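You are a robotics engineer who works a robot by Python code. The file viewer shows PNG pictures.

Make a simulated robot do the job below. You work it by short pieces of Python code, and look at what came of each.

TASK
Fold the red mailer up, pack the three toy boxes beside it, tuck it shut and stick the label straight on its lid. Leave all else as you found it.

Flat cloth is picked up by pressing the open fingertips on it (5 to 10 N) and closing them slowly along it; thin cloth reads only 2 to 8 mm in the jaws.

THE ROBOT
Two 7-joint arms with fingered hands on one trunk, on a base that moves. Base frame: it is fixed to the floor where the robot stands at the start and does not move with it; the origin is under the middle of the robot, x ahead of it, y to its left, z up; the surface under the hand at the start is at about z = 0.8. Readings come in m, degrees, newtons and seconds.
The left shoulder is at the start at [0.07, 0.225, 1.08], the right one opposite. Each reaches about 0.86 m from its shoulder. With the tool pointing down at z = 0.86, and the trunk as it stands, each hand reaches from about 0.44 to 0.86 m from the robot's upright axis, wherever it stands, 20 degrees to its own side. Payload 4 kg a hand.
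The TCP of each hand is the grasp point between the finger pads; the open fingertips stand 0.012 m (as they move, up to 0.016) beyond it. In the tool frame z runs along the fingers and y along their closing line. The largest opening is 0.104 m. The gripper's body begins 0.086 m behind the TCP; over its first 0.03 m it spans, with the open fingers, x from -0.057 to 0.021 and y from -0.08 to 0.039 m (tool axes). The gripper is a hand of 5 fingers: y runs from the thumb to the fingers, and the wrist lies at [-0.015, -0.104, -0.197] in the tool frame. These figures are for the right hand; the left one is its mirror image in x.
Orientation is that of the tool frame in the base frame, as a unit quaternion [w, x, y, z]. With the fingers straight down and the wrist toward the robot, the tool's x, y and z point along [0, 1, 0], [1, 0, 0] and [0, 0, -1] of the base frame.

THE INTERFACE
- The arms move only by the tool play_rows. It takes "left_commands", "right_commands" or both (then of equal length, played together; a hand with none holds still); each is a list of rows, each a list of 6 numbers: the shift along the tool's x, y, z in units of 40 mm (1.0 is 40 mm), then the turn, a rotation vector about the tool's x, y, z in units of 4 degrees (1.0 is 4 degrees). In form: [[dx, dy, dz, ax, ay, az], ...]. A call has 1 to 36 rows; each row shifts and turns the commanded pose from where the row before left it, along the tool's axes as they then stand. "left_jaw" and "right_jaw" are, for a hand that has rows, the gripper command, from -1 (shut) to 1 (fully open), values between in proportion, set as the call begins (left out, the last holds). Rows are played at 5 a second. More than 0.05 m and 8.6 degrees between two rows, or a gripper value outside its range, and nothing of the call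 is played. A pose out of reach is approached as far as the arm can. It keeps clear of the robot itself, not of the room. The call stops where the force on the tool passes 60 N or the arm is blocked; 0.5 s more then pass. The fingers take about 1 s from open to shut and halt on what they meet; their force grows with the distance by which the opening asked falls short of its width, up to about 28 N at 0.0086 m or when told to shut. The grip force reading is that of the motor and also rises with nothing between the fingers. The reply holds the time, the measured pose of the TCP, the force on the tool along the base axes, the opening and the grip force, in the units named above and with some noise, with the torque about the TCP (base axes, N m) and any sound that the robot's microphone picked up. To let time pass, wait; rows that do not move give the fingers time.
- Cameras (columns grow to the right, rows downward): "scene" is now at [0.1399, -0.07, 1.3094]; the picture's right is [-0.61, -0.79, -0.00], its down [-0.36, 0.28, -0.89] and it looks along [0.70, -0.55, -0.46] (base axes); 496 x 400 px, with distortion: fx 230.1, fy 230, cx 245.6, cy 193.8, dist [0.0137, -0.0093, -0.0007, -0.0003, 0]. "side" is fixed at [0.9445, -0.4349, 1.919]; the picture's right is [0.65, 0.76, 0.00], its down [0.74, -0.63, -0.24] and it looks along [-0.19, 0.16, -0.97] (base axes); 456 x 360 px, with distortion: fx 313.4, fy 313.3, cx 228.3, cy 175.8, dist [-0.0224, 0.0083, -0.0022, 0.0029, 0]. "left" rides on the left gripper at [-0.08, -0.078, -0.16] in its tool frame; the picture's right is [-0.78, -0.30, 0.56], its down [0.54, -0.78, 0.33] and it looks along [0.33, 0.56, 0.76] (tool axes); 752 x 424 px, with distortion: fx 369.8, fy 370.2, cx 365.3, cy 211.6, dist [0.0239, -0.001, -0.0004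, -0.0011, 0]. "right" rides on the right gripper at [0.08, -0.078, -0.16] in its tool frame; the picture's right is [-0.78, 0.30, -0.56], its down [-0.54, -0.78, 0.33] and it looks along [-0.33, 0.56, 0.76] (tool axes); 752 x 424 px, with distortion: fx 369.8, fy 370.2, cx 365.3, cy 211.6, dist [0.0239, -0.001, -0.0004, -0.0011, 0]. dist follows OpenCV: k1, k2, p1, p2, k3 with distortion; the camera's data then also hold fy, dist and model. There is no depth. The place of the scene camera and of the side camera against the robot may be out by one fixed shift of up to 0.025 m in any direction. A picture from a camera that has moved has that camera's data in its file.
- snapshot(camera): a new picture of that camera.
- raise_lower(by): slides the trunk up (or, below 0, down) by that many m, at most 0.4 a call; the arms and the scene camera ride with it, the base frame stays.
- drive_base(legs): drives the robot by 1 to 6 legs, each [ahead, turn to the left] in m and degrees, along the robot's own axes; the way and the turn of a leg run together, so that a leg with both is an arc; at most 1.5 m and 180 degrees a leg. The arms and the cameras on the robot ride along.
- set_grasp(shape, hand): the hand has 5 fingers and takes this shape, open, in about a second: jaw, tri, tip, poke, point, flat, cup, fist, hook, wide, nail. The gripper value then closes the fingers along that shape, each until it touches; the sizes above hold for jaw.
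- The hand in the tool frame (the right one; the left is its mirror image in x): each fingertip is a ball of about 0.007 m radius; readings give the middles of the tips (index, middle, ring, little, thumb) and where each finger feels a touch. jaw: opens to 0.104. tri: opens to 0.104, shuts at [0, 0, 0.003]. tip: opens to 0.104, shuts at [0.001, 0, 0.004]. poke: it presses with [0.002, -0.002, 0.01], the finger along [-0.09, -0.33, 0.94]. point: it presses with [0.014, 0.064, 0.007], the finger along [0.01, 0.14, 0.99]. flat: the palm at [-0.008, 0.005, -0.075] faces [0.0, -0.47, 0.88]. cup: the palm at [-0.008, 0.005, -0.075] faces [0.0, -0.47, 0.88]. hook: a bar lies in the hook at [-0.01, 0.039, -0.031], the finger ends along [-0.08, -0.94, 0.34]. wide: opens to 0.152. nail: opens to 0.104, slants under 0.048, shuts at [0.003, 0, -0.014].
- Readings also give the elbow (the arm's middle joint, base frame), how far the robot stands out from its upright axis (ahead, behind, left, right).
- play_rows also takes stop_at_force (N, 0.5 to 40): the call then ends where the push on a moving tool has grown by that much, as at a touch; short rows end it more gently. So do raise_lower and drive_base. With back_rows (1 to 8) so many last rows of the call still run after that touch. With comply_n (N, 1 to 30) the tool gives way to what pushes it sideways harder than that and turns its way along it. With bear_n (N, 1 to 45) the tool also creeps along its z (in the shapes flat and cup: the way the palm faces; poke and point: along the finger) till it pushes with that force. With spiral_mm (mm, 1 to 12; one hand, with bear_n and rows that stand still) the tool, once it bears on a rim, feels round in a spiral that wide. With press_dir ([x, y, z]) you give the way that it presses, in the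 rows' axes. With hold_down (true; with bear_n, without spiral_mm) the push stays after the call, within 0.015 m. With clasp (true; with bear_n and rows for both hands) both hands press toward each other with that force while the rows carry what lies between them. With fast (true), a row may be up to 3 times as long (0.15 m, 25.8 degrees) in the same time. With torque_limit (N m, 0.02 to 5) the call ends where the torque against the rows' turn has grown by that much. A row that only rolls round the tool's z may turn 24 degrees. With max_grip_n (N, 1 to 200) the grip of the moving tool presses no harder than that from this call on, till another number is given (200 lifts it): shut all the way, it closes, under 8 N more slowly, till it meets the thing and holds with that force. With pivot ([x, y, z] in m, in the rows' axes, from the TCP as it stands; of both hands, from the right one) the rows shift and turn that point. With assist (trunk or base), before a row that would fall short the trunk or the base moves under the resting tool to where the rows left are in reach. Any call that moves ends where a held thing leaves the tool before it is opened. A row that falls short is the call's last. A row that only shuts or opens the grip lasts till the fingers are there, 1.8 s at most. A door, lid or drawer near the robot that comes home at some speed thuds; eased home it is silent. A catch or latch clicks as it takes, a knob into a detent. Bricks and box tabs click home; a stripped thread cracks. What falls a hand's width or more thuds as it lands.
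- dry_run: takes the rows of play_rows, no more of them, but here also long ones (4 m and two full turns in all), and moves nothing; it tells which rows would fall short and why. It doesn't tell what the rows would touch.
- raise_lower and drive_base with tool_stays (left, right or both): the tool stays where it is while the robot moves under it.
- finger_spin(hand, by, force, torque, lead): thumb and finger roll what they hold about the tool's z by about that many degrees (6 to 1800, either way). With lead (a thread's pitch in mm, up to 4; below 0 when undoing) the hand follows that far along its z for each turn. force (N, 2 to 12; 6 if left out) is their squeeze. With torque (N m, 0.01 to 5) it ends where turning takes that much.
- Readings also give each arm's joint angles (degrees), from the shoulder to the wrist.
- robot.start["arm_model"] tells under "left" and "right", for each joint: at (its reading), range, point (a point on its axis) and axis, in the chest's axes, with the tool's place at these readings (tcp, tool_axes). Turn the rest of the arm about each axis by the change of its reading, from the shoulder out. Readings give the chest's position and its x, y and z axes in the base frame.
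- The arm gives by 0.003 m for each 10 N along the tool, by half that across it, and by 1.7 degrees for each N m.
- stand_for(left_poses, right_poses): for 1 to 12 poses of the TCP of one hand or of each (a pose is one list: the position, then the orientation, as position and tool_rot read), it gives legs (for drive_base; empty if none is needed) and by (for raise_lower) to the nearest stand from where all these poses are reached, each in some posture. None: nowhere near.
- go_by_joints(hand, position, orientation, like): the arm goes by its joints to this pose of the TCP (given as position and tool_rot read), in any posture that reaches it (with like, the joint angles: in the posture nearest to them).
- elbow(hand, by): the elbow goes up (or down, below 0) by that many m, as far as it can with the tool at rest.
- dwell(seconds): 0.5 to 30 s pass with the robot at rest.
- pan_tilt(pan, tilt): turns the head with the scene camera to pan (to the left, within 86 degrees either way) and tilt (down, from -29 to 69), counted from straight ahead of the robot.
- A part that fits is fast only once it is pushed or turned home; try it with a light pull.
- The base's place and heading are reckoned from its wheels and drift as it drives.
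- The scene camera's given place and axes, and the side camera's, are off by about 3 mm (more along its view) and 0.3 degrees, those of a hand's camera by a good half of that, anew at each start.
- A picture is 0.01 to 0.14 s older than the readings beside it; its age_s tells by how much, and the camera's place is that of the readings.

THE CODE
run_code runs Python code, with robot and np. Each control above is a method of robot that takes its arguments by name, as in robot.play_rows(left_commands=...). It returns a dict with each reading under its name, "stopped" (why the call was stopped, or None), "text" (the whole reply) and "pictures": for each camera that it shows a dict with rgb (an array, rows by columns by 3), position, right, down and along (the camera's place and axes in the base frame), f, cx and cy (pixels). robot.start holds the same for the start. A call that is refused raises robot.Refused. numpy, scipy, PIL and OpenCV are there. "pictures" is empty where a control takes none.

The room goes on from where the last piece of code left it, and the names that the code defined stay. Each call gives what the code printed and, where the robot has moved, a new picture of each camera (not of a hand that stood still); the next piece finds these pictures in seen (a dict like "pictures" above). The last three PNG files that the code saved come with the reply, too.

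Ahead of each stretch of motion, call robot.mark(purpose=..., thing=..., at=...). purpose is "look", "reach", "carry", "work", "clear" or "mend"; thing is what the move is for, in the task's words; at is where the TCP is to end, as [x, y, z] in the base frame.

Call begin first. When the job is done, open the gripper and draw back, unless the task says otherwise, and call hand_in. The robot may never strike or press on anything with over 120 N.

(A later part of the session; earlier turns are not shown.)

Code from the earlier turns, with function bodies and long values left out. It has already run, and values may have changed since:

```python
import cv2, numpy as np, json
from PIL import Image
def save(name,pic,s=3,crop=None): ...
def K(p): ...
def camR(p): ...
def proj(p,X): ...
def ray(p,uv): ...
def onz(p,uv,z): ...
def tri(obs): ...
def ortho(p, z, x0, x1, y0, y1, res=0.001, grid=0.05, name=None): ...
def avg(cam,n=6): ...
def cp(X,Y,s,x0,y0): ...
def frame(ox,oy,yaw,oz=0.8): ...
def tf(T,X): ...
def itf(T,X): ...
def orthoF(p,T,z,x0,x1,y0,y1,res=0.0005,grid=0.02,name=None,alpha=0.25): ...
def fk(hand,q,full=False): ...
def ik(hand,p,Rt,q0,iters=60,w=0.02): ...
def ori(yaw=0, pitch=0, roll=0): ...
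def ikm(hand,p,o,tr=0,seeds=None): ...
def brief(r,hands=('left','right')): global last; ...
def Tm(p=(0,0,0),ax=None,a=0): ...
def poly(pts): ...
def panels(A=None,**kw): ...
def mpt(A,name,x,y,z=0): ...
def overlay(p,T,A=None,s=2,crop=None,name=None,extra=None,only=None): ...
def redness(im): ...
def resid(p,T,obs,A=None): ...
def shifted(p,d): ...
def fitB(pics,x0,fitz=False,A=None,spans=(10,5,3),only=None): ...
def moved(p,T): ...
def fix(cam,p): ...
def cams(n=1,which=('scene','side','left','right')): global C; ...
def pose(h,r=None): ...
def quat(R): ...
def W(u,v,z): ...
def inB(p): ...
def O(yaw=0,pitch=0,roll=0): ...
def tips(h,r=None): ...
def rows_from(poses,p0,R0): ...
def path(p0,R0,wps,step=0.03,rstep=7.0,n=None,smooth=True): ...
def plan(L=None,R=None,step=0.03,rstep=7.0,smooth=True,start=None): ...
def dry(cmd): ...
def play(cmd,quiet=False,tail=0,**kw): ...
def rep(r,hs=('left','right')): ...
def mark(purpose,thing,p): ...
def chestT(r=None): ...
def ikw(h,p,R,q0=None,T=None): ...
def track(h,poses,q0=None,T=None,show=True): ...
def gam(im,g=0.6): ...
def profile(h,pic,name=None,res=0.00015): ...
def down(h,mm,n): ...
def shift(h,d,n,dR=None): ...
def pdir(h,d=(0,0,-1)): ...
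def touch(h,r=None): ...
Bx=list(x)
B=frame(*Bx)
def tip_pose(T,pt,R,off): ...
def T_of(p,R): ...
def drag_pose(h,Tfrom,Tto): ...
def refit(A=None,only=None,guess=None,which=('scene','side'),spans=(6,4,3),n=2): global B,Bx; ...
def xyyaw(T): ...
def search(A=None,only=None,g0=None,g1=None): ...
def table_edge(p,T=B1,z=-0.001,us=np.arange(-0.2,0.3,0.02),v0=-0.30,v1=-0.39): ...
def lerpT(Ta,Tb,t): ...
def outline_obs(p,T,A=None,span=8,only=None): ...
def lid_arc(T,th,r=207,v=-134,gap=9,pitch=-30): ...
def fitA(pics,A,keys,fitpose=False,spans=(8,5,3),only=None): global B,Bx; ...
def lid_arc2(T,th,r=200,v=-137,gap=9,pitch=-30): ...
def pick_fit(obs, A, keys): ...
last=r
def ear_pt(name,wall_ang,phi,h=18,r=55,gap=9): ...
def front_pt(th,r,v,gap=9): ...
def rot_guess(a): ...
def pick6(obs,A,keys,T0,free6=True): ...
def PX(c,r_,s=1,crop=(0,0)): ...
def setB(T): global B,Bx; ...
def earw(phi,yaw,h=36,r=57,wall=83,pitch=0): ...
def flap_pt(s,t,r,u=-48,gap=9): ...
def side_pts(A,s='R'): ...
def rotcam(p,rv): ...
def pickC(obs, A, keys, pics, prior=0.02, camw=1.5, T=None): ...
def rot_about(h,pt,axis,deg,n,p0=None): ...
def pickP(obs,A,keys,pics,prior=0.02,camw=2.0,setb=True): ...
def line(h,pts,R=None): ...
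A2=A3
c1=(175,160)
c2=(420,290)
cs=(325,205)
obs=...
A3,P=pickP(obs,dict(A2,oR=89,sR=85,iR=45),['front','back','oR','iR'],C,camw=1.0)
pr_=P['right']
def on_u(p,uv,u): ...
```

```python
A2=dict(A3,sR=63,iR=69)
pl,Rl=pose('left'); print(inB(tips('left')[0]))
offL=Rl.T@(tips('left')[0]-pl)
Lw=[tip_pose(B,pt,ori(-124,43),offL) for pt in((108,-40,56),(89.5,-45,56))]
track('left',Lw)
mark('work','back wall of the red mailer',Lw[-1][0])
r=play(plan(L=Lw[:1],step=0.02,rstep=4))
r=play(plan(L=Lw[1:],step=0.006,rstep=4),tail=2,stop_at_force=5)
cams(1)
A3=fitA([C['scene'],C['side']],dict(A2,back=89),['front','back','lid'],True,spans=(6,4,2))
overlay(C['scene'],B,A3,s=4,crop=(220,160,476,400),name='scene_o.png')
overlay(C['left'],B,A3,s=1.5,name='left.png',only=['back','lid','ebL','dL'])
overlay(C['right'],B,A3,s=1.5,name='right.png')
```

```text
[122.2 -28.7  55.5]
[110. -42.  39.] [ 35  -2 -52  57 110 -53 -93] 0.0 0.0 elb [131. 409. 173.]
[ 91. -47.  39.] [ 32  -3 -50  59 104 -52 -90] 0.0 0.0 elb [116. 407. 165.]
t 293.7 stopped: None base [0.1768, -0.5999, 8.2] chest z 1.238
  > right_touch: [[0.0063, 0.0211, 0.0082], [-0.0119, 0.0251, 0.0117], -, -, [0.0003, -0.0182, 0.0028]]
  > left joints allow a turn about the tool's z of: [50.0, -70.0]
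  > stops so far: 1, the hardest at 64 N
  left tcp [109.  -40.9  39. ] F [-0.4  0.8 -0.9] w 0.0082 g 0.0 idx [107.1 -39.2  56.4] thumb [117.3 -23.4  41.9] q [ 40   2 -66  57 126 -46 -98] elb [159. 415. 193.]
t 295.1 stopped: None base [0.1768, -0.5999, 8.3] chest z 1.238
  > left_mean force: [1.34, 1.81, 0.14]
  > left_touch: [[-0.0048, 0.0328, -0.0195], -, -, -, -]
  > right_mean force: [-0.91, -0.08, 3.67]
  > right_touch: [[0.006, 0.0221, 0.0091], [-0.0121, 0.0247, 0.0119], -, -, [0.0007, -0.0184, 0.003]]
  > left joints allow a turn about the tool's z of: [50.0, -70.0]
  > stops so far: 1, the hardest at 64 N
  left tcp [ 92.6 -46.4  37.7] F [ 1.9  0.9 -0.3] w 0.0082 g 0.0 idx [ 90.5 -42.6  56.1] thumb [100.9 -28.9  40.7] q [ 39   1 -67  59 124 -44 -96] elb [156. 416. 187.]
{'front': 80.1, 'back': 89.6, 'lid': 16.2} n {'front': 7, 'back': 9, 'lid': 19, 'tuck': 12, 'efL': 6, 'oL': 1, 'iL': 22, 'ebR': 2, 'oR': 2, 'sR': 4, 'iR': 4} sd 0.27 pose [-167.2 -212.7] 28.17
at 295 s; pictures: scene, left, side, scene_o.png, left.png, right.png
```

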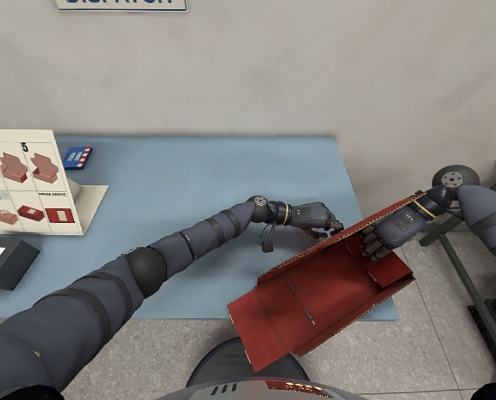

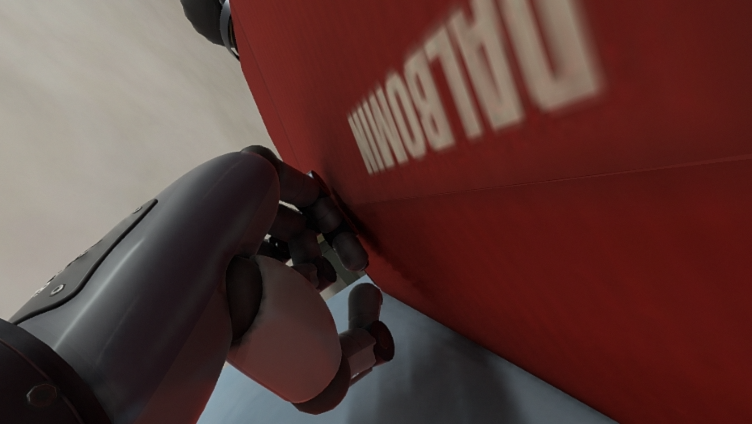

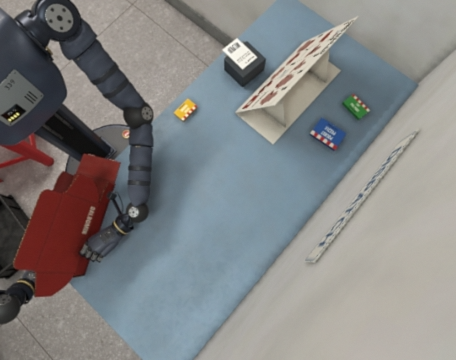

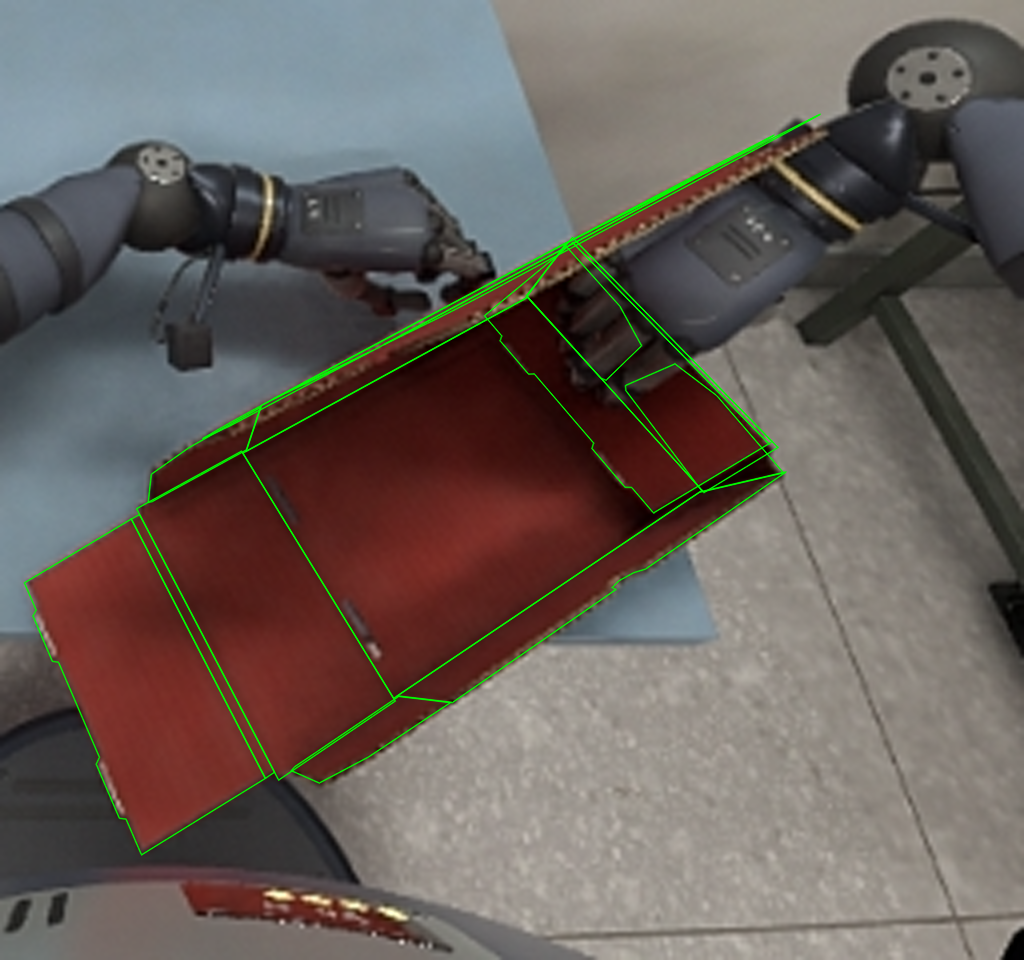

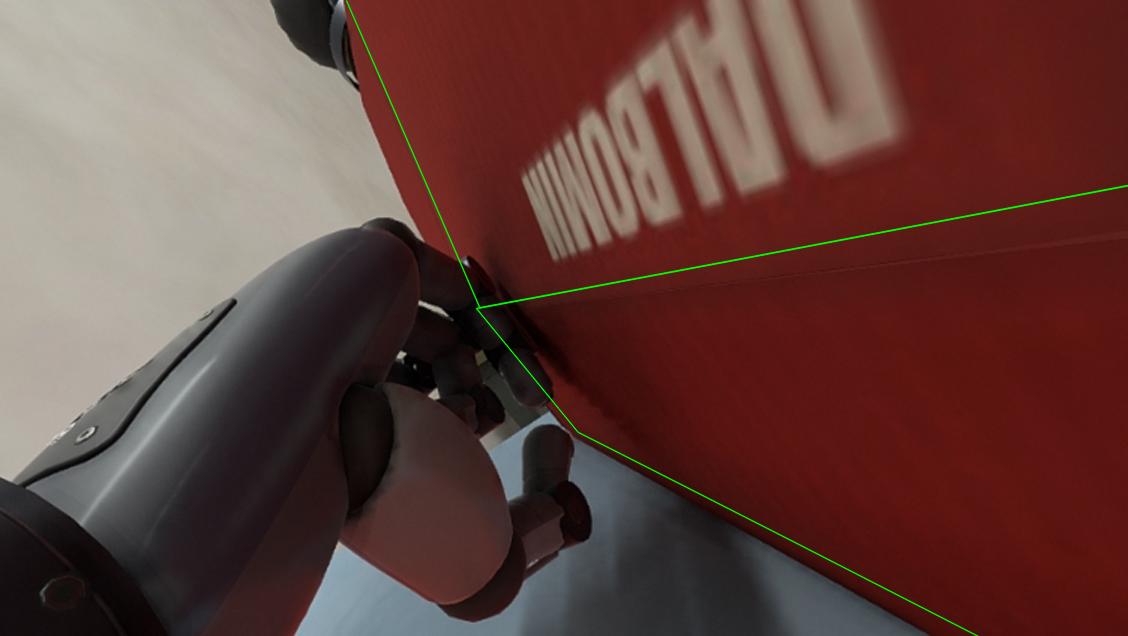

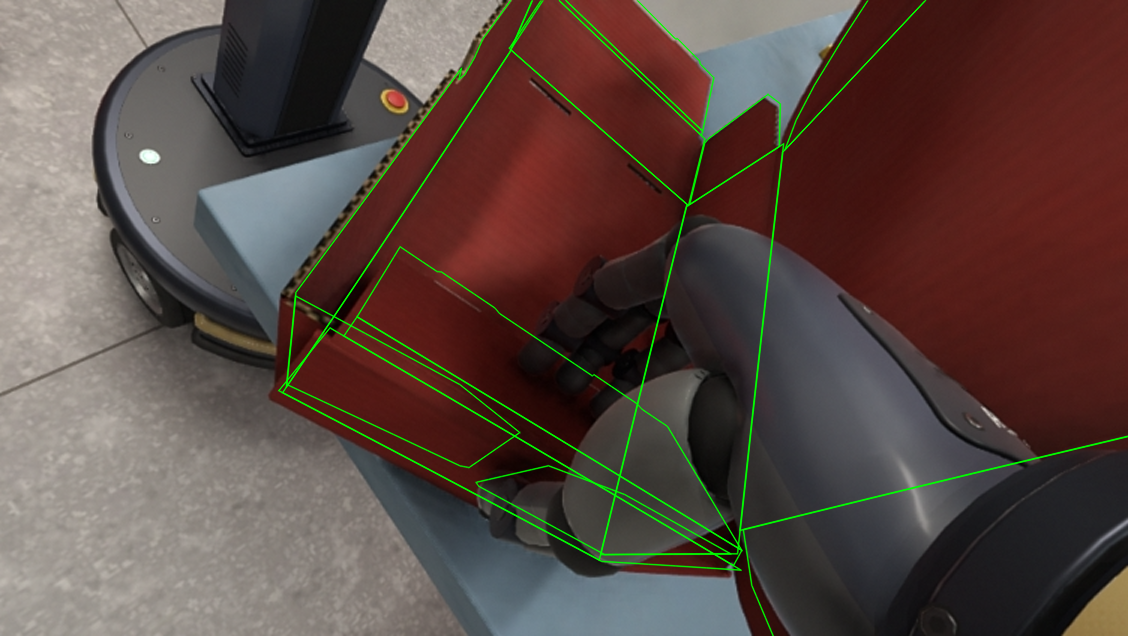

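```python
for i in range(3):
    r=robot.dwell(seconds=5); print([l for l in r['text'].split('\n') if 'mean force' in l or 'wrist_force' in l])
brief(r,())
mark('clear','back wall of the red mailer',W(112,-35,40))
r=play(shift('left',(18,6,0),6),tail=1)
def backang(n=2):
    cams(n,('scene','side','right')); 
    return C['right']
pics=[]
for i in range(2):
    p=robot.snapshot(camera='right')['pictures']['right']; pics.append(p); print('t',robot.dwell(seconds=2)['clock'] if i==0 else '')
cams(2)
im=[]
for p in pics+[C['right']]:
    im.append(overlay(p,B,dict(A3,back=84,lid=20),s=5,crop=(430,30,560,150),only=['back','ebL','dL','base']))
Image.fromarray(np.hstack(im)).save('cmp.png')
A4=fitA([C['scene'],C['side']],dict(A3,back=84,lid=20),['front','back','lid'],True,spans=(4,3,2))
overlay(C['scene'],B,A4,s=4,crop=(220,160,476,400),name='scene_o.png')
```

```text
['left_wrist_force: [0.5, 0.4, 0.6]', 'left_mean force: [1.17, 1.11, -0.15]', 'right_wrist_force: [-1.0, -1.4, 2.7]', 'right_mean force: [-0.55, -0.5, 3.15]']
['left_wrist_force: [1.1, 0.7, 0.2]', 'left_mean force: [1.0, 0.68, -0.05]', 'right_wrist_force: [0.0, 0.1, 2.8]', 'right_mean force: [-0.77, -0.55, 3.07]']
['left_wrist_force: [1.9, 0.5, -0.9]', 'left_mean force: [1.02, 0.66, -0.04]', 'right_wrist_force: [0.6, -0.4, 4.0]', 'right_mean force: [-0.65, -0.42, 2.88]']
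t 310.1 stopped: None base [0.1768, -0.5999, 8.2] chest z 1.238
  > left_mean force: [1.02, 0.66, -0.04]
  > right_mean force: [-0.65, -0.42, 2.88]
  > right_touch: [[0.0065, 0.0208, 0.0089], [-0.0139, 0.0249, 0.0123], [-0.0315, 0.0195, 0.0086], -, [0.0003, -0.0192, 0.0029]]
  > stops so far: 1, the hardest at 64 N
t 311.6 stopped: None base [0.1768, -0.5999, 8.2] chest z 1.238
  > right_touch: [[0.0063, 0.021, 0.0091], [-0.0133, 0.0247, 0.0116], [-0.0301, 0.0208, 0.0079], -, [0.0001, -0.0195, 0.0037]]
  > left joints allow a turn about the tool's z of: [50.0, -70.0]
  > stops so far: 1, the hardest at 64 N
  left tcp [108.2 -42.   38.6] F [ 0.3 -0.3  1.1] w 0.0092 g 0.1 idx [106.9 -39.2  55.9] thumb [116.6 -24.5  41.5] q [ 40   2 -65  57 125 -46 -97] elb [162. 412. 191.]
t 313.6
t 
{'front': 80.7, 'back': 85.1, 'lid': 21.4} n {'front': 5, 'lid': 9, 'efL': 6, 'oL': 1, 'iL': 22, 'sR': 4, 'iR': 4, 'tuck': 9} sd 0.17 pose [-168.7 -213.7] 28.11
at 314 s; pictures: scene, left, side, cmp.png, scene_o.png
```

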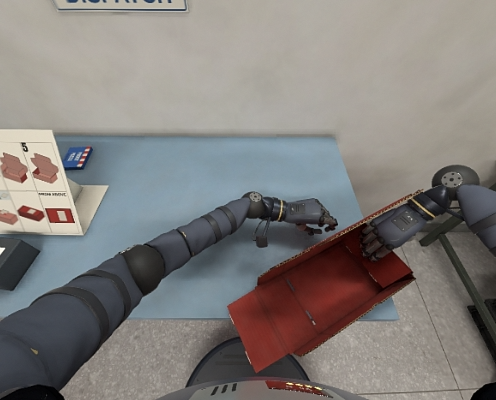

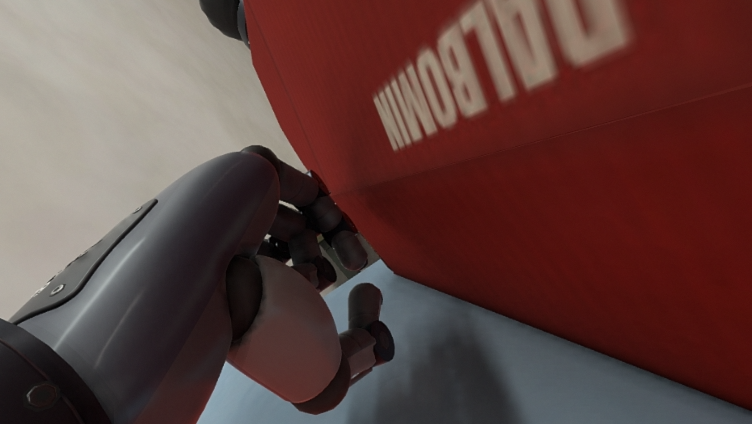

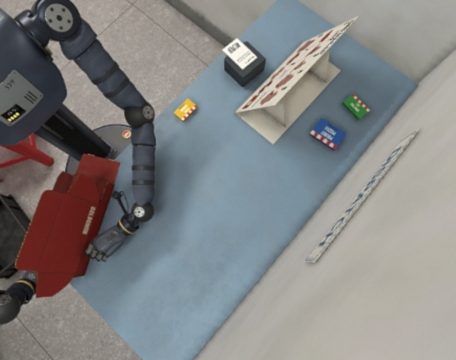

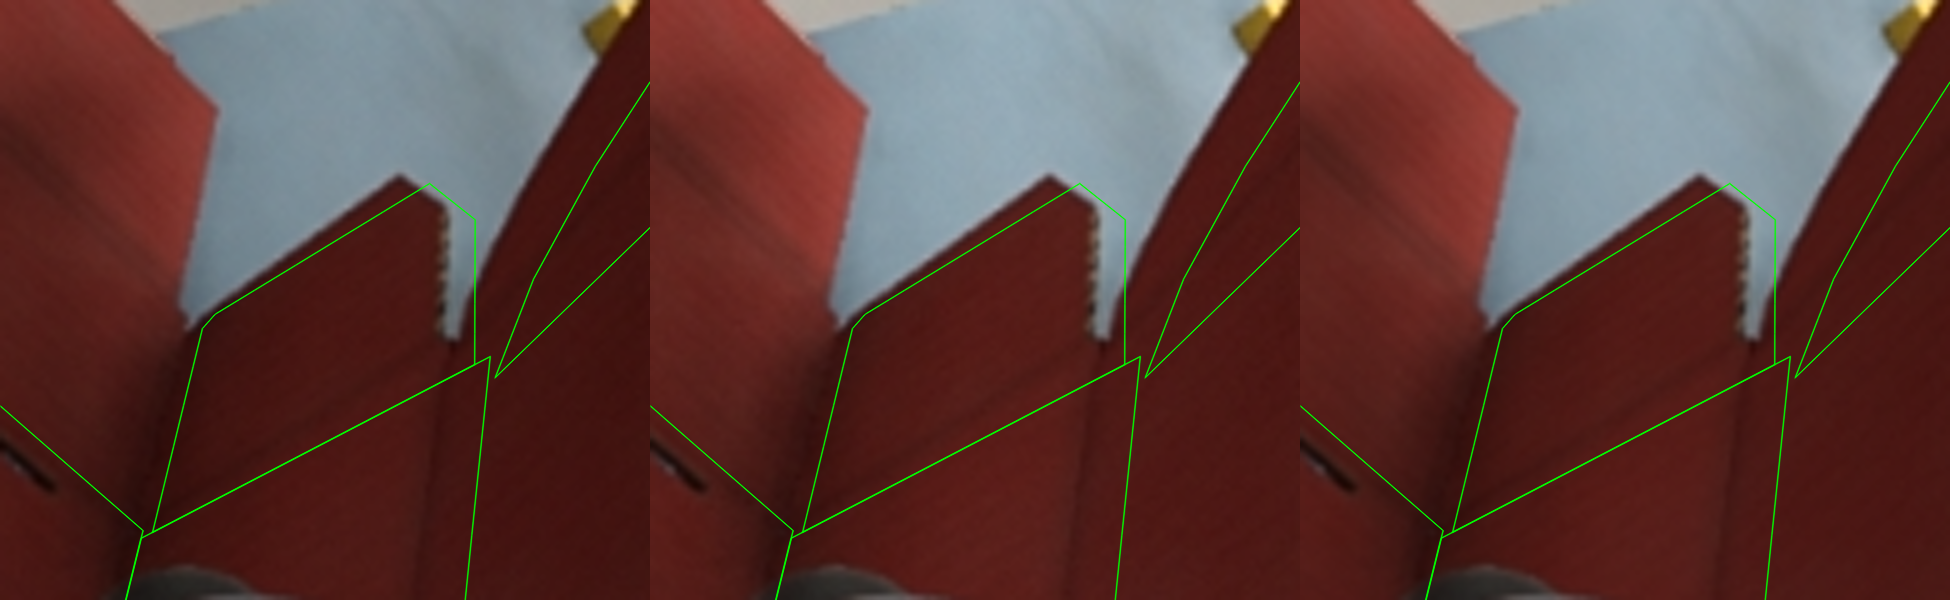

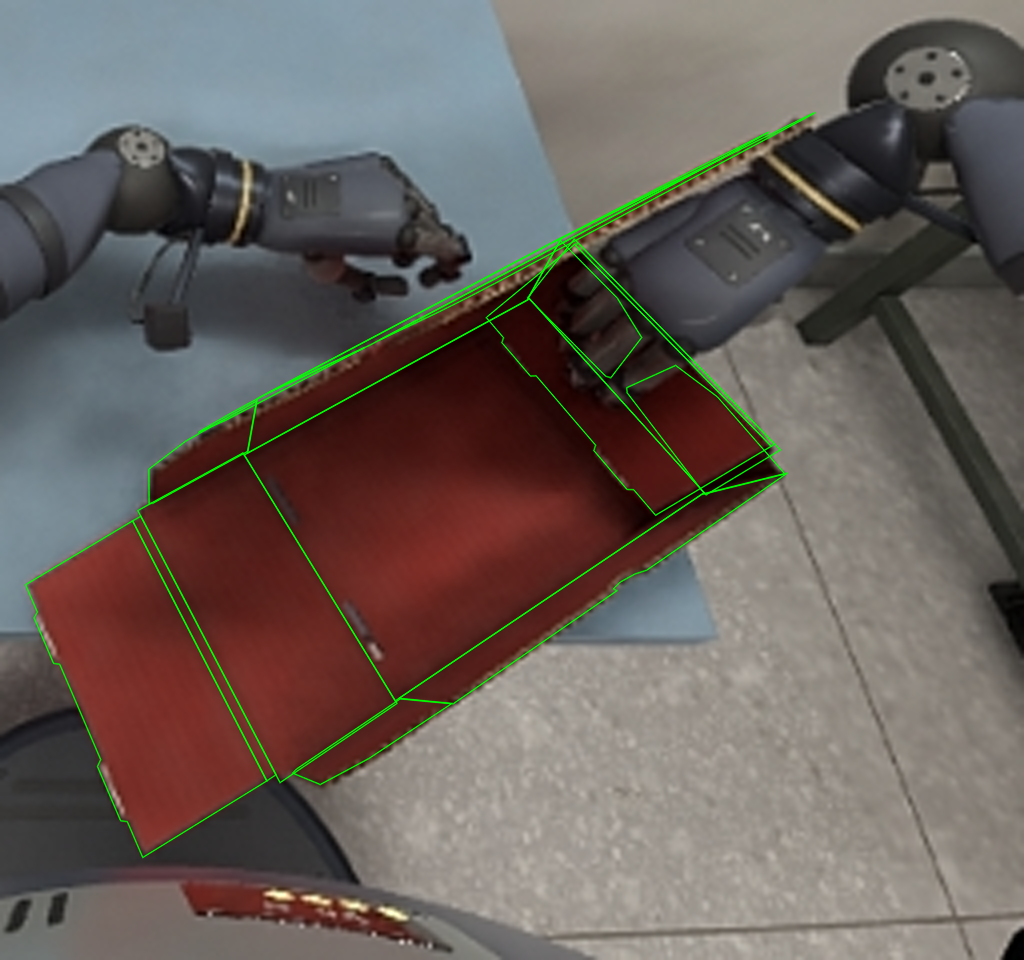

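```python
A2=dict(A4)
IDXL68=np.array([0,.041,.003])
Lw=[(W(135,90,62),O(-122,42)),(W(125,215,88),O(-115,36)),(W(50,240,115),O(-100,22)),(W(-45,170,125),O(-88,8)),tip_pose(B,(-104,0,105),ori(-80,0),IDXL68),tip_pose(B,(-107,-28,63),ori(-80,0),IDXL68)]
q=track('left',Lw)
for p,R in Lw: print('cam',inB(p+R@np.array([-.08,-.078,-.16])),'wrist',inB(p+R@np.array([.015,-.104,-.197])))
cmd=plan(L=Lw,step=0.035,rstep=7); r=robot.dry_run(**cmd); print(len(cmd['left_commands']),r['text'][:300])
print(inB(np.r_[last['robot x, y, heading'][:2],0.801]))
```

```text
[135.  90.  62.] [ 26  22 -51  88 110 -51 -82] 0.0 0.0 elb [153. 551. 161.]
[125. 215.  88.] [ 10  43 -41 115 102 -44 -70] 0.0 0.0 elb [126. 685. 194.]
[ 50. 240. 115.] [  1  45 -46 142  41 -47 -11] 3.6 0.4 elb [ 94. 709. 193.]
[-45. 170. 125.] [  3   9 -68 140  -1 -89  10] 0.0 0.0 elb [  9. 538. 109.]
[-111.   40.  108.] [ 11 -17 -78 108  -9 -94  25] 0.0 0.0 elb [-22. 388. 134.]
[-114.   12.   66.] [ 17 -17 -81  98  -5 -86  32] 0.0 0.0 elb [  4. 377. 141.]
cam [154.6 272.3 128.7] wrist [258.5 259.4 138.8]
cam [118.9 391.2 171.6] wrist [223.1 389.9 186.2]
cam [ -5.8 384.1 234.1] wrist [ 94.3 405.  258.7]
cam [-128.4  266.7  272.6] wrist [-34.6 300.8 305.6]
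cam [-203.4  103.3  268. ] wrist [-114.4  145.4  305. ]
cam [-206.4   75.3  226. ] wrist [-117.4  117.4  263. ]
20 left hand would fall short: row 12, 13, 14 (row 12: joint 4 at its end (1 is at the shoulder); short by 0.021 m and 4.0 degrees; the last pose is in reach with the trunk moved by -0.45 m; with assist the robot looks for a place from which the rows are in reach)
left fingertips at the last pose, as n
[-195.7  356.3    0. ]
at 314 s; pictures: scene, side
```

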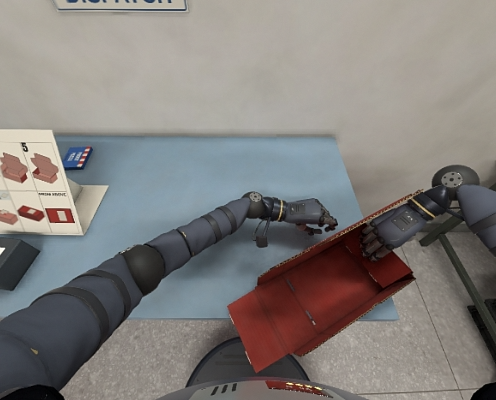

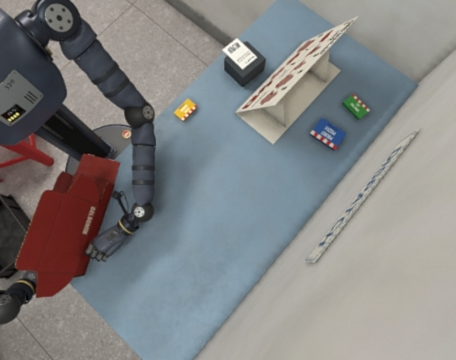

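```python
Lw=[(W(135,90,55),O(-122,43)),(W(122,205,60),O(-116,42)),(W(55,228,62),O(-106,38)),(W(-15,170,72),O(-98,28)),(W(-60,85,110),O(-92,16)),tip_pose(B,(-102,-5,106),ori(-86,6),IDXL68),tip_pose(B,(-107,-26,64),ori(-85,4),IDXL68)]
q=track('left',Lw)
for p,R in Lw: print('cam',inB(p+R@np.array([-.08,-.078,-.16])),'wrist',inB(p+R@np.array([.015,-.104,-.197])),'thumb',inB(p+R@np.array([0,-.041,.002])))
cmd=plan(L=Lw,step=0.035,rstep=7); r=robot.dry_run(**cmd); print(len(cmd['left_commands']),r['text'][:300])
```

```text
[135.  90.  55.] [ 24  21 -49  86 110 -52 -85] 0.0 0.0 elb [145. 548. 156.]
[122. 205.  60.] [  4  34 -34 106 107 -52 -83] 0.0 0.0 elb [ 85. 662. 160.]
[ 55. 228.  62.] [-10  41 -38 124  88 -32 -69] 0.0 0.0 elb [ 46. 719. 182.]
[-15. 170.  72.] [-14  22 -47 132  29 -45 -26] 0.0 0.0 elb [-33. 649. 132.]
[-60.  85. 110.] [ -2   0 -64 126  -1 -73  -1] 0.0 0.0 elb [-37. 503. 107.]
[-105.   36.  105.] [  8 -13 -75 111  -8 -85  17] 0.0 0.0 elb [-24. 413. 124.]
[-111.   15.   64.] [ 15 -13 -80 102  -5 -80  26] 0.0 0.0 elb [  3. 398. 132.]
cam [155.2 273.3 118.8] wrist [259.2 260.5 128.1] thumb [150.2 114.3  25.6]
cam [122.4 388.4 126.7] wrist [227.1 386.4 136.8] thumb [134.8 231.2  31.1]
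cam [ 22.2 403.8 140.1] wrist [125.4 419.2 153.2] thumb [ 63.6 257.9  35.2]
cam [-74.2 323.7 176.7] wrist [ 25.5 350.4 197.1] thumb [-10.1 204.9  51. ]
cam [-135.8  206.8  242.3] wrist [-39.6 238.7 270.7] thumb [-58.6 123.8  96.8]
cam [-191.2  124.5  255.7] wrist [-98.6 160.8 289.7] thumb [-107.7   76.5   98.4]
cam [-198.    96.6  218.3] wrist [-105.9  133.3  253.4] thumb [-114.1   55.6   59.3]
18 left hand would fall short: row 14, 16, 17 (row 14: the arm would meet the robot's body; short by 0.006 m and 1.0 degrees; another posture of the arm reaches the last pose; with assist the robot looks for a place from which the rows are in reach)
left fingertips at the last pose, as now bent (base f
at 314 s; pictures: scene, side
```

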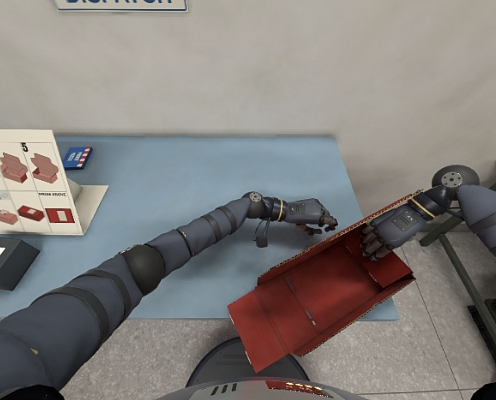

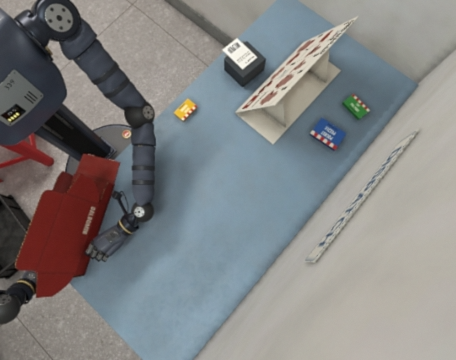

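```python
IDXL83=np.array([0,.049,.003])
Lw=[(W(135,90,55),O(-122,43)),(W(122,205,60),O(-116,42)),(W(55,226,62),O(-110,38)),(W(-5,160,72),O(-108,26)),(W(-55,75,108),O(-109,10)),tip_pose(B,(-103,-12,104),ori(-109,-3),IDXL83),tip_pose(B,(-106,-24,63),ori(-109,-4),IDXL83)]
push=[tip_pose(B,(-87,-24,63),ori(-109,-4),IDXL83)]
for p,R in Lw+push: print('tcp',inB(p),'cam',inB(p+R@np.array([-.08,-.078,-.16])),'wrist',inB(p+R@np.array([.015,-.104,-.197])),'thumb',inB(p+R@np.array([0,-.049,.002])))
cmd=plan(L=Lw+push,step=0.035,rstep=7); r=robot.dry_run(**cmd); print(len(cmd['left_commands']),r['text'][:300])
```

```text
tcp [135.  90.  55.] cam [155.2 273.3 118.8] wrist [259.2 260.5 128.1] thumb [153.3 119.2  20.1]
tcp [122. 205.  60.] cam [122.4 388.4 126.7] wrist [227.1 386.4 136.8] thumb [137.4 236.5  25.7]
tcp [ 55. 226.  62.] cam [ 34.5 403.7 140.1] wrist [138.6 411.9 153.2] thumb [ 67.8 261.1  30.3]
tcp [ -5. 160.  72.] cam [-37.7 318.1 181.6] wrist [ 64.8 326.4 203.5] thumb [  8.3 201.1  48.7]
tcp [-55.  75. 108.] cam [-96.6 199.9 252. ] wrist [  3.7 199.3 283.9] thumb [-39.4 120.3  97.5]
tcp [-87.1  34.1 109.6] cam [-140.1  125.9  273.4] wrist [-42.5 117.7 311.7] thumb [-71.2  80.5 110.1]
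tcp [-90.2  22.   69.4] cam [-144.1  111.1  234.5] wrist [-46.7 102.2 273.2] thumb [-74.2  68.4  70.8]
tcp [-71.2  22.   69.4] cam [-125.1  111.1  234.5] wrist [-27.7 102.2 273.2] thumb [-55.2  68.4  70.8]
19 left hand would fall short: row 17 (row 17: the arm would meet the robot's body; short by 0.006 m and 1.0 degrees; another posture of the arm reaches the last pose; with assist the robot looks for a place from which the rows are in reach)
left fingertips at the last pose, as now bent (base frame): [
at 314 s; pictures: scene, side
```

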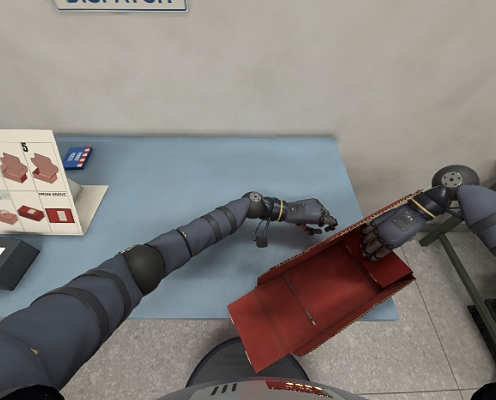

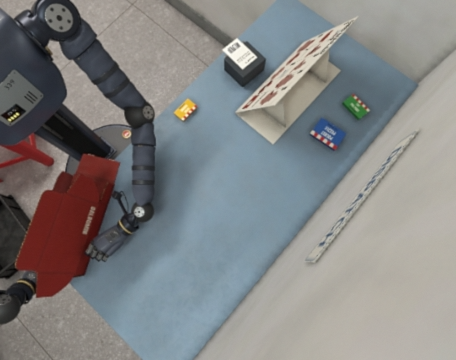

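```python
for yw,pt,vv in((-116,2,-20),(-112,6,22)):
    Lw=[(W(135,90,55),O(-122,43)),(W(122,205,60),O(-116,42)),(W(55,226,62),O(-110,38)),(W(-5,160,72),O(-108,26)),(W(-55,85,108),O(-111,12)),tip_pose(B,(-103,vv+8,104),ori(yw,pt),IDXL83),tip_pose(B,(-105,vv,64),ori(yw,pt),IDXL83)]
    push=[tip_pose(B,(-87,vv,64),ori(yw,pt),IDXL83)]
    for p,R in Lw[-1:]+push: print('tcp',inB(p),'wrist',inB(p+R@np.array([.015,-.104,-.197])),'thumb',inB(p+R@np.array([0,-.049,.002])))
    cmd=plan(L=Lw+push,step=0.035,rstep=7); r=robot.dry_run(**cmd); print(len(cmd['left_commands']),r['text'][:150])
```

```text
tcp [-83.5  24.1  65.3] wrist [-21.4 117.1 258.5] thumb [-62.1  68.1  61.6]
tcp [-65.5  24.1  65.3] wrist [ -3.4 117.1 258.5] thumb [-44.1  68.1  61.6]
18 every row is in reach
left fingertips at the last pose, as now bent (base frame): [[0.478, -0.803, 0.88], [0.487, -0.786, 0.913], [0.503, -0.78, 0.921
tcp [-86.6  67.5  61.9] wrist [-26.3 176.8 246.9] thumb [-68.5 112.5  54.8]
tcp [-68.6  67.5  61.9] wrist [ -8.3 176.8 246.9] thumb [-50.5 112.5  54.8]
18 every row is in reach
left fingertips at the last pose, as now bent (base frame): [[0.451, -0.769, 0.878], [0.458, -0.748, 0.909], [0.473, -0.741, 0.9
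at 314 s; pictures: scene, side
```

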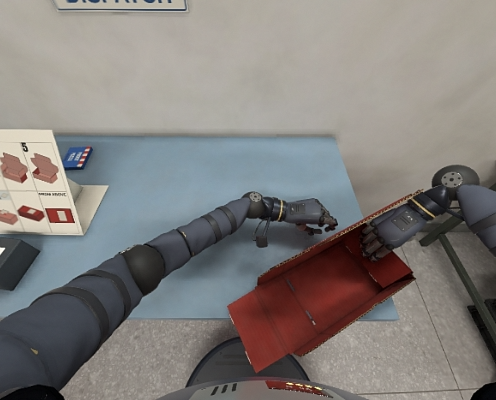

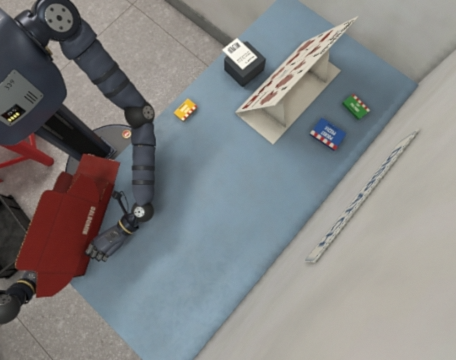

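```python
mark('reach','front wall of the red mailer',Lw[-1][0])
cmd=plan(L=Lw,step=0.035,rstep=7); rows=cmd['left_commands']; print(len(rows))
r=play({'left_commands':rows[:10]},quiet=True)
if not r['stopped']: r=play({'left_commands':rows[10:]},left_jaw=0.6)
cams(1)
overlay(C['scene'],B,A2,s=4,crop=(220,160,476,400),name='scene_o.png')
overlay(C['left'],B,A2,s=1.5,name='left.png')
```

```text
17
t 316.3 stopped: None base [0.1768, -0.5999, 8.3] chest z 1.2396
  > right_touch: [[0.0061, 0.0224, 0.0085], [-0.0154, 0.0258, 0.0125], [-0.0299, 0.0199, 0.0067], -, [0.0002, -0.0185, 0.0035]]
  > left joints allow a turn about the tool's z of: [0.0, 0.0]
  > stops so far: 1, the hardest at 64 N
  left tcp [ 47.  216.3  63.5] F [ 0.6  0.1 -0.7] w 0.0093 g 0.1 idx [ 44.2 216.4  80.9] thumb [ 50.7 234.7  69. ] q [ 40  52 -96 124  95  -1 -58] elb [216. 679. 272.]
t 318.8 stopped: None base [0.1768, -0.5999, 8.2] chest z 1.2393
  > right_touch: [[0.0062, 0.0218, 0.0084], [-0.0101, 0.0248, 0.0114], -, -, [-0.0003, -0.0188, 0.0034]]
  > left joints allow a turn about the tool's z of: [90.0, -30.0]
  > stops so far: 1, the hardest at 64 N
  left tcp [-83.8  65.9  61.5] F [-0.1  0.1  0.3] w 0.0813 g 0.0 idx [-102.6   20.1   62.4] thumb [-65.4 111.2  53.6] q [ 22   0 -76 111  24 -72   0] elb [ 81. 445. 138.]
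at 319 s; pictures: scene, left, side, scene_o.png, left.png
```

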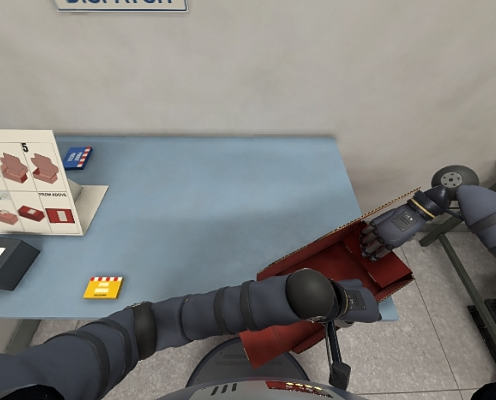

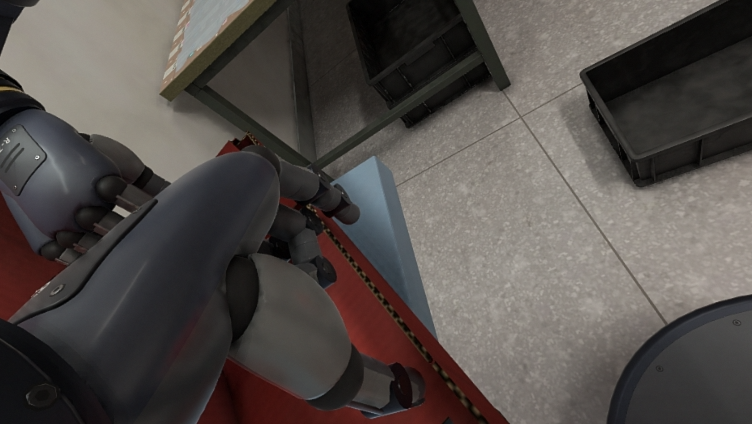

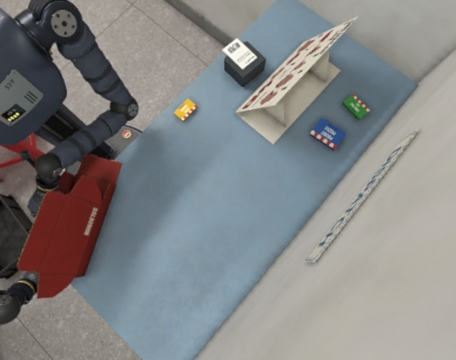

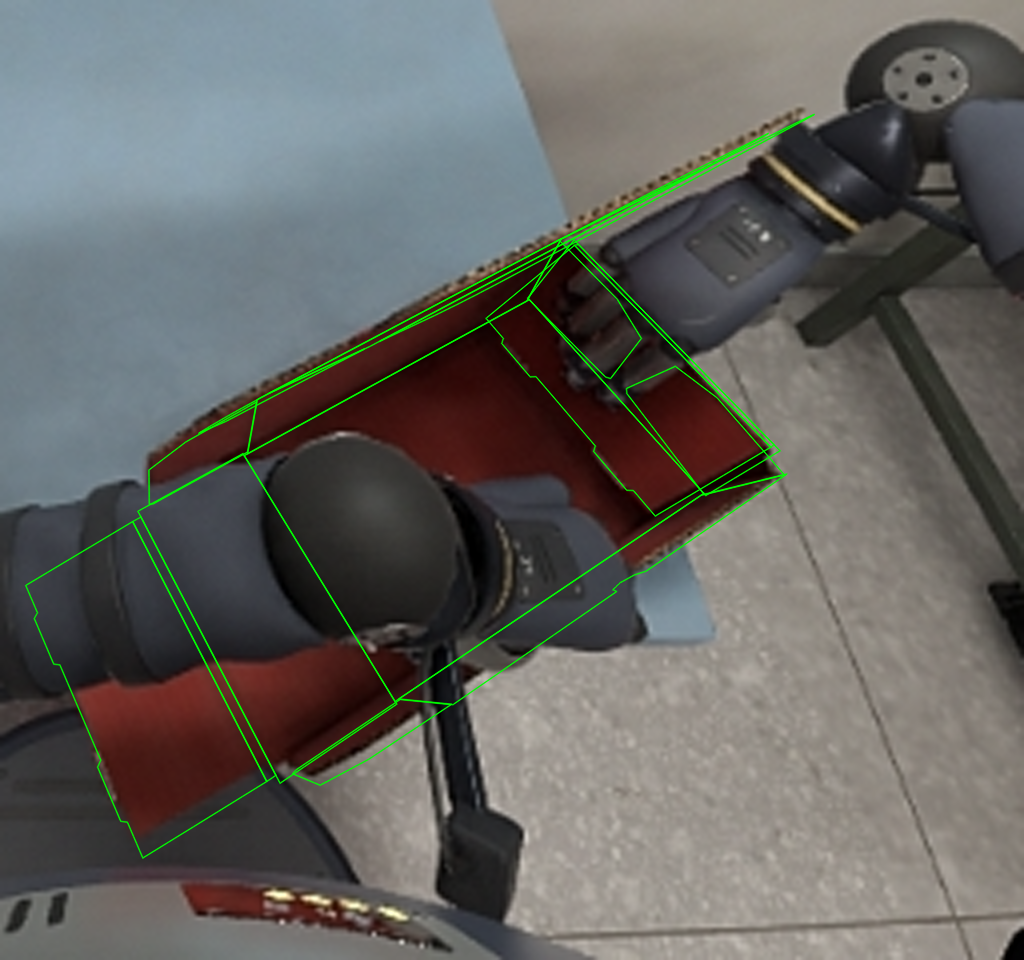

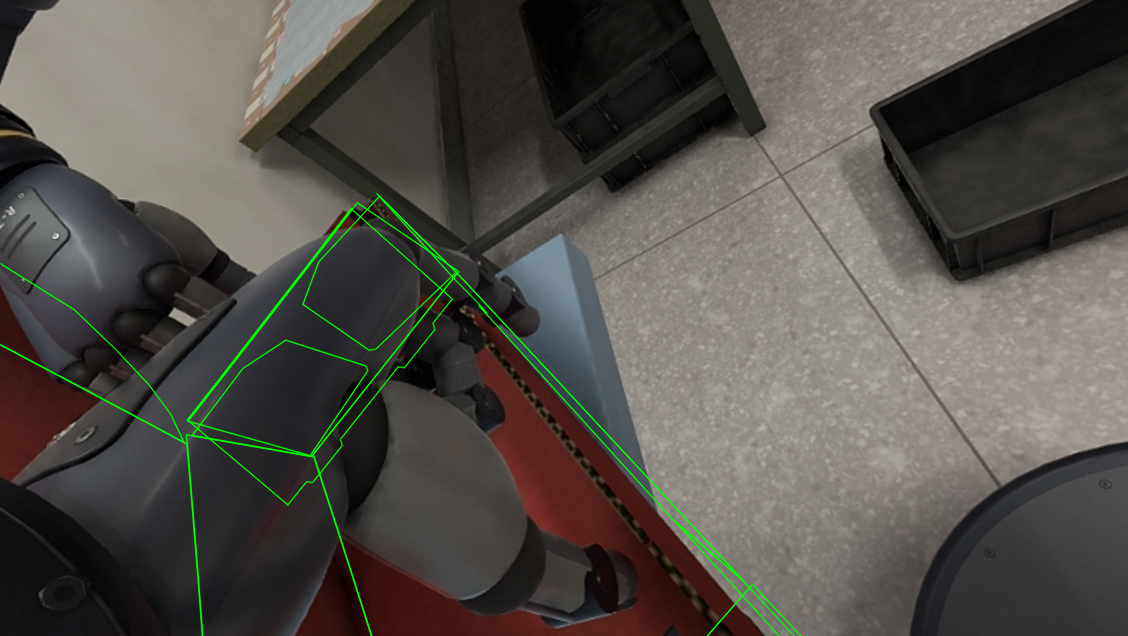

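```python
cams(2)
A3=fitA([C['scene'],C['side']],dict(A2),['front','back','lid'],True,spans=(4,3,2))
overlay(C['right'],B,A3,s=1.5,name='right.png')
overlay(C['left'],B,A3,s=1.5,name='left.png')
overlay(C['side'],B,A3,s=5,crop=(0,130,170,330),name='side_o.png')
print(inB(tips('left')[0]))
```

```text
{'front': 70.3, 'back': 80.4, 'lid': 26.6} n {'efR': 2, 'sR': 3, 'iR': 4, 'tuck': 1, 'iL': 9, 'oR': 1} sd 0.07 pose [-167.5 -212.7] 26.95
[-104.6   17.7   62.4]
at 319 s; pictures: right.png, left.png, side_o.png
```

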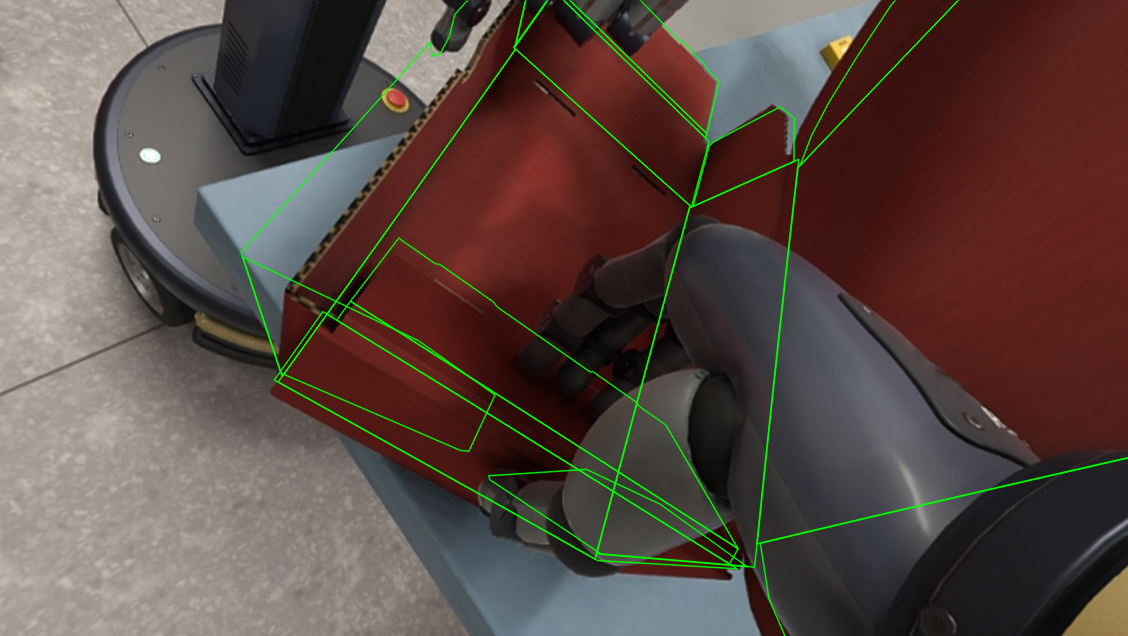

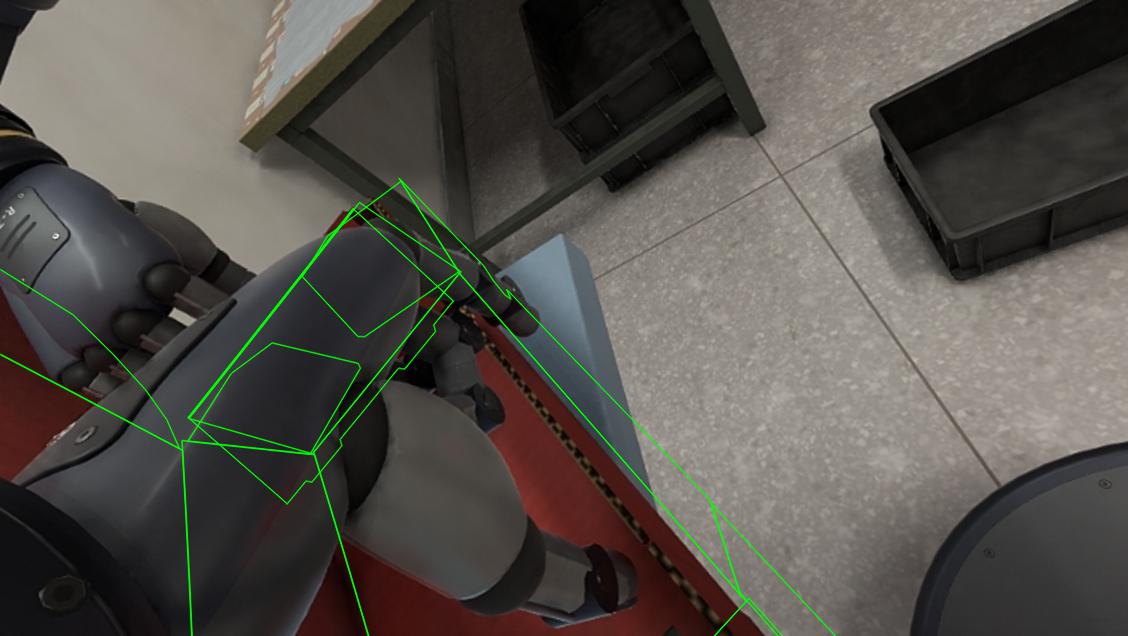

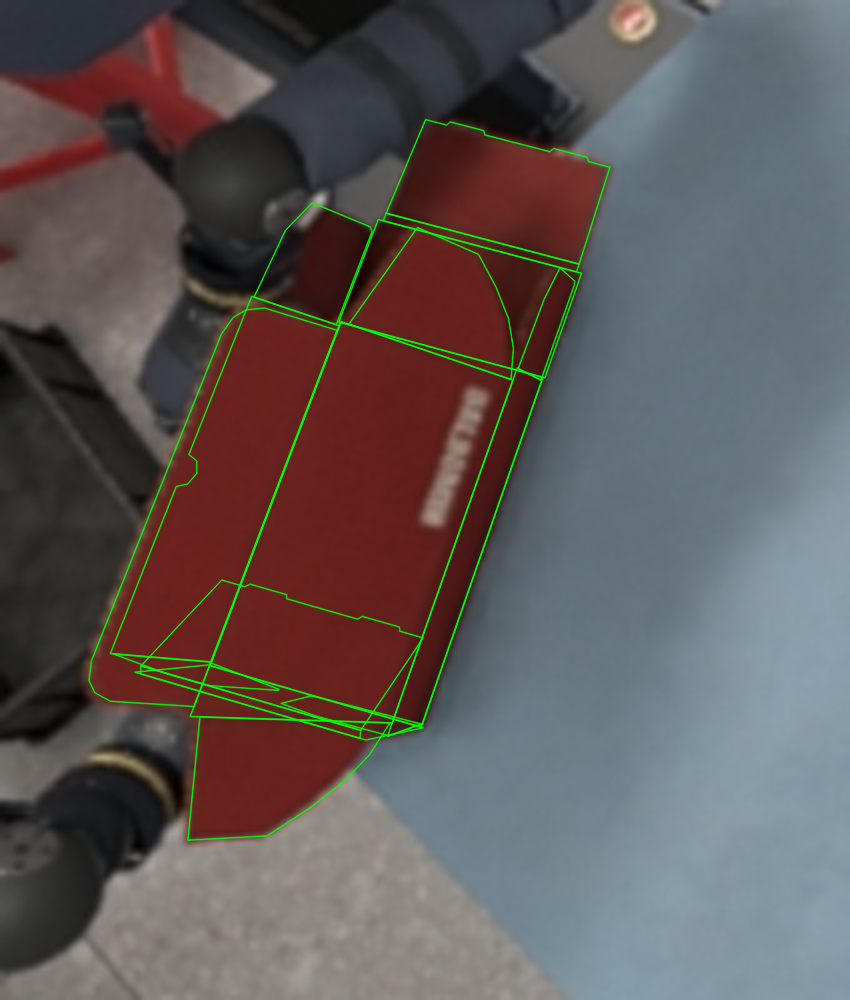

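```python
obs=[('right',k,x,y,PX(c,r_,1.5)) for k,x,y,c,r_ in(('oR',-80.5,0,273,392),('oR',-80.5,-80,313,328),('front',-77.5,-123,289,289),('iR',-55,-78,434,279),('iR',-28,-78,484,312),('base',-57,120.5,535,81),('base',-26,120.5,575,114),('base',26,120.5,633,167),('base',57,120.5,665,194),('ebL',60,75,775,105),('back',78.5,123,791,154),('oR',80.5,-80,730,577),('front',-77.5,-11,459,71))]
obs+=[('side',k,x,y,PX(c,r_,5,(0,130))) for k,x,y,c,r_ in(('iL',74,76,609,166),('dR',126,-68,187,840))]
obs+=[('scene','iL',-74,76,np.array([255,369.])),('scene','front',-77.5,-123,np.array([414,277.]))]
A3,P=pickP(obs,dict(A2),['front','back','lid','oR','iR'],C,camw=1.5)
print(inB(tips('left')[0]),[inB(x) for x in tips('right')])
overlay(P['right'],B,A3,s=1.5,name='right.png')
overlay(C['left'],B,A3,s=1.5,name='left.png')
```

```text
{'front': 81.1, 'back': 84.2, 'lid': 20.1, 'oR': 87.1, 'iR': 71.1} shift [ 0.5 -2.5  0. ] B1 [-165.9 -214.7] cam [ 0.16  0.32 -0.3 ] res [-2.1 -1.5  1.2 -0.6 -0.1  0.6 -1.1 -1.   2.   1.7  0.6  0.4 -1.1  0.3
 -1.  -1.1 -0.8 -0.2 -1.  -0.5  0.1  0.9  4.7  2.   1.2 -1.6 -0.1  0.8
 -0.4  1.1 -1.2  0.8  2.2  0.8]
[-105.1   20.3   62.4] [array([ -9.7, -86. ,  58.2]), array([  6.5, -83.2,  57. ]), array([ 23.4, -87.8,  61.3]), array([ 39.3, -85.9,  73.3]), array([  -2.4, -134.7,   58.5])]
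at 319 s; pictures: right.png, left.png
```

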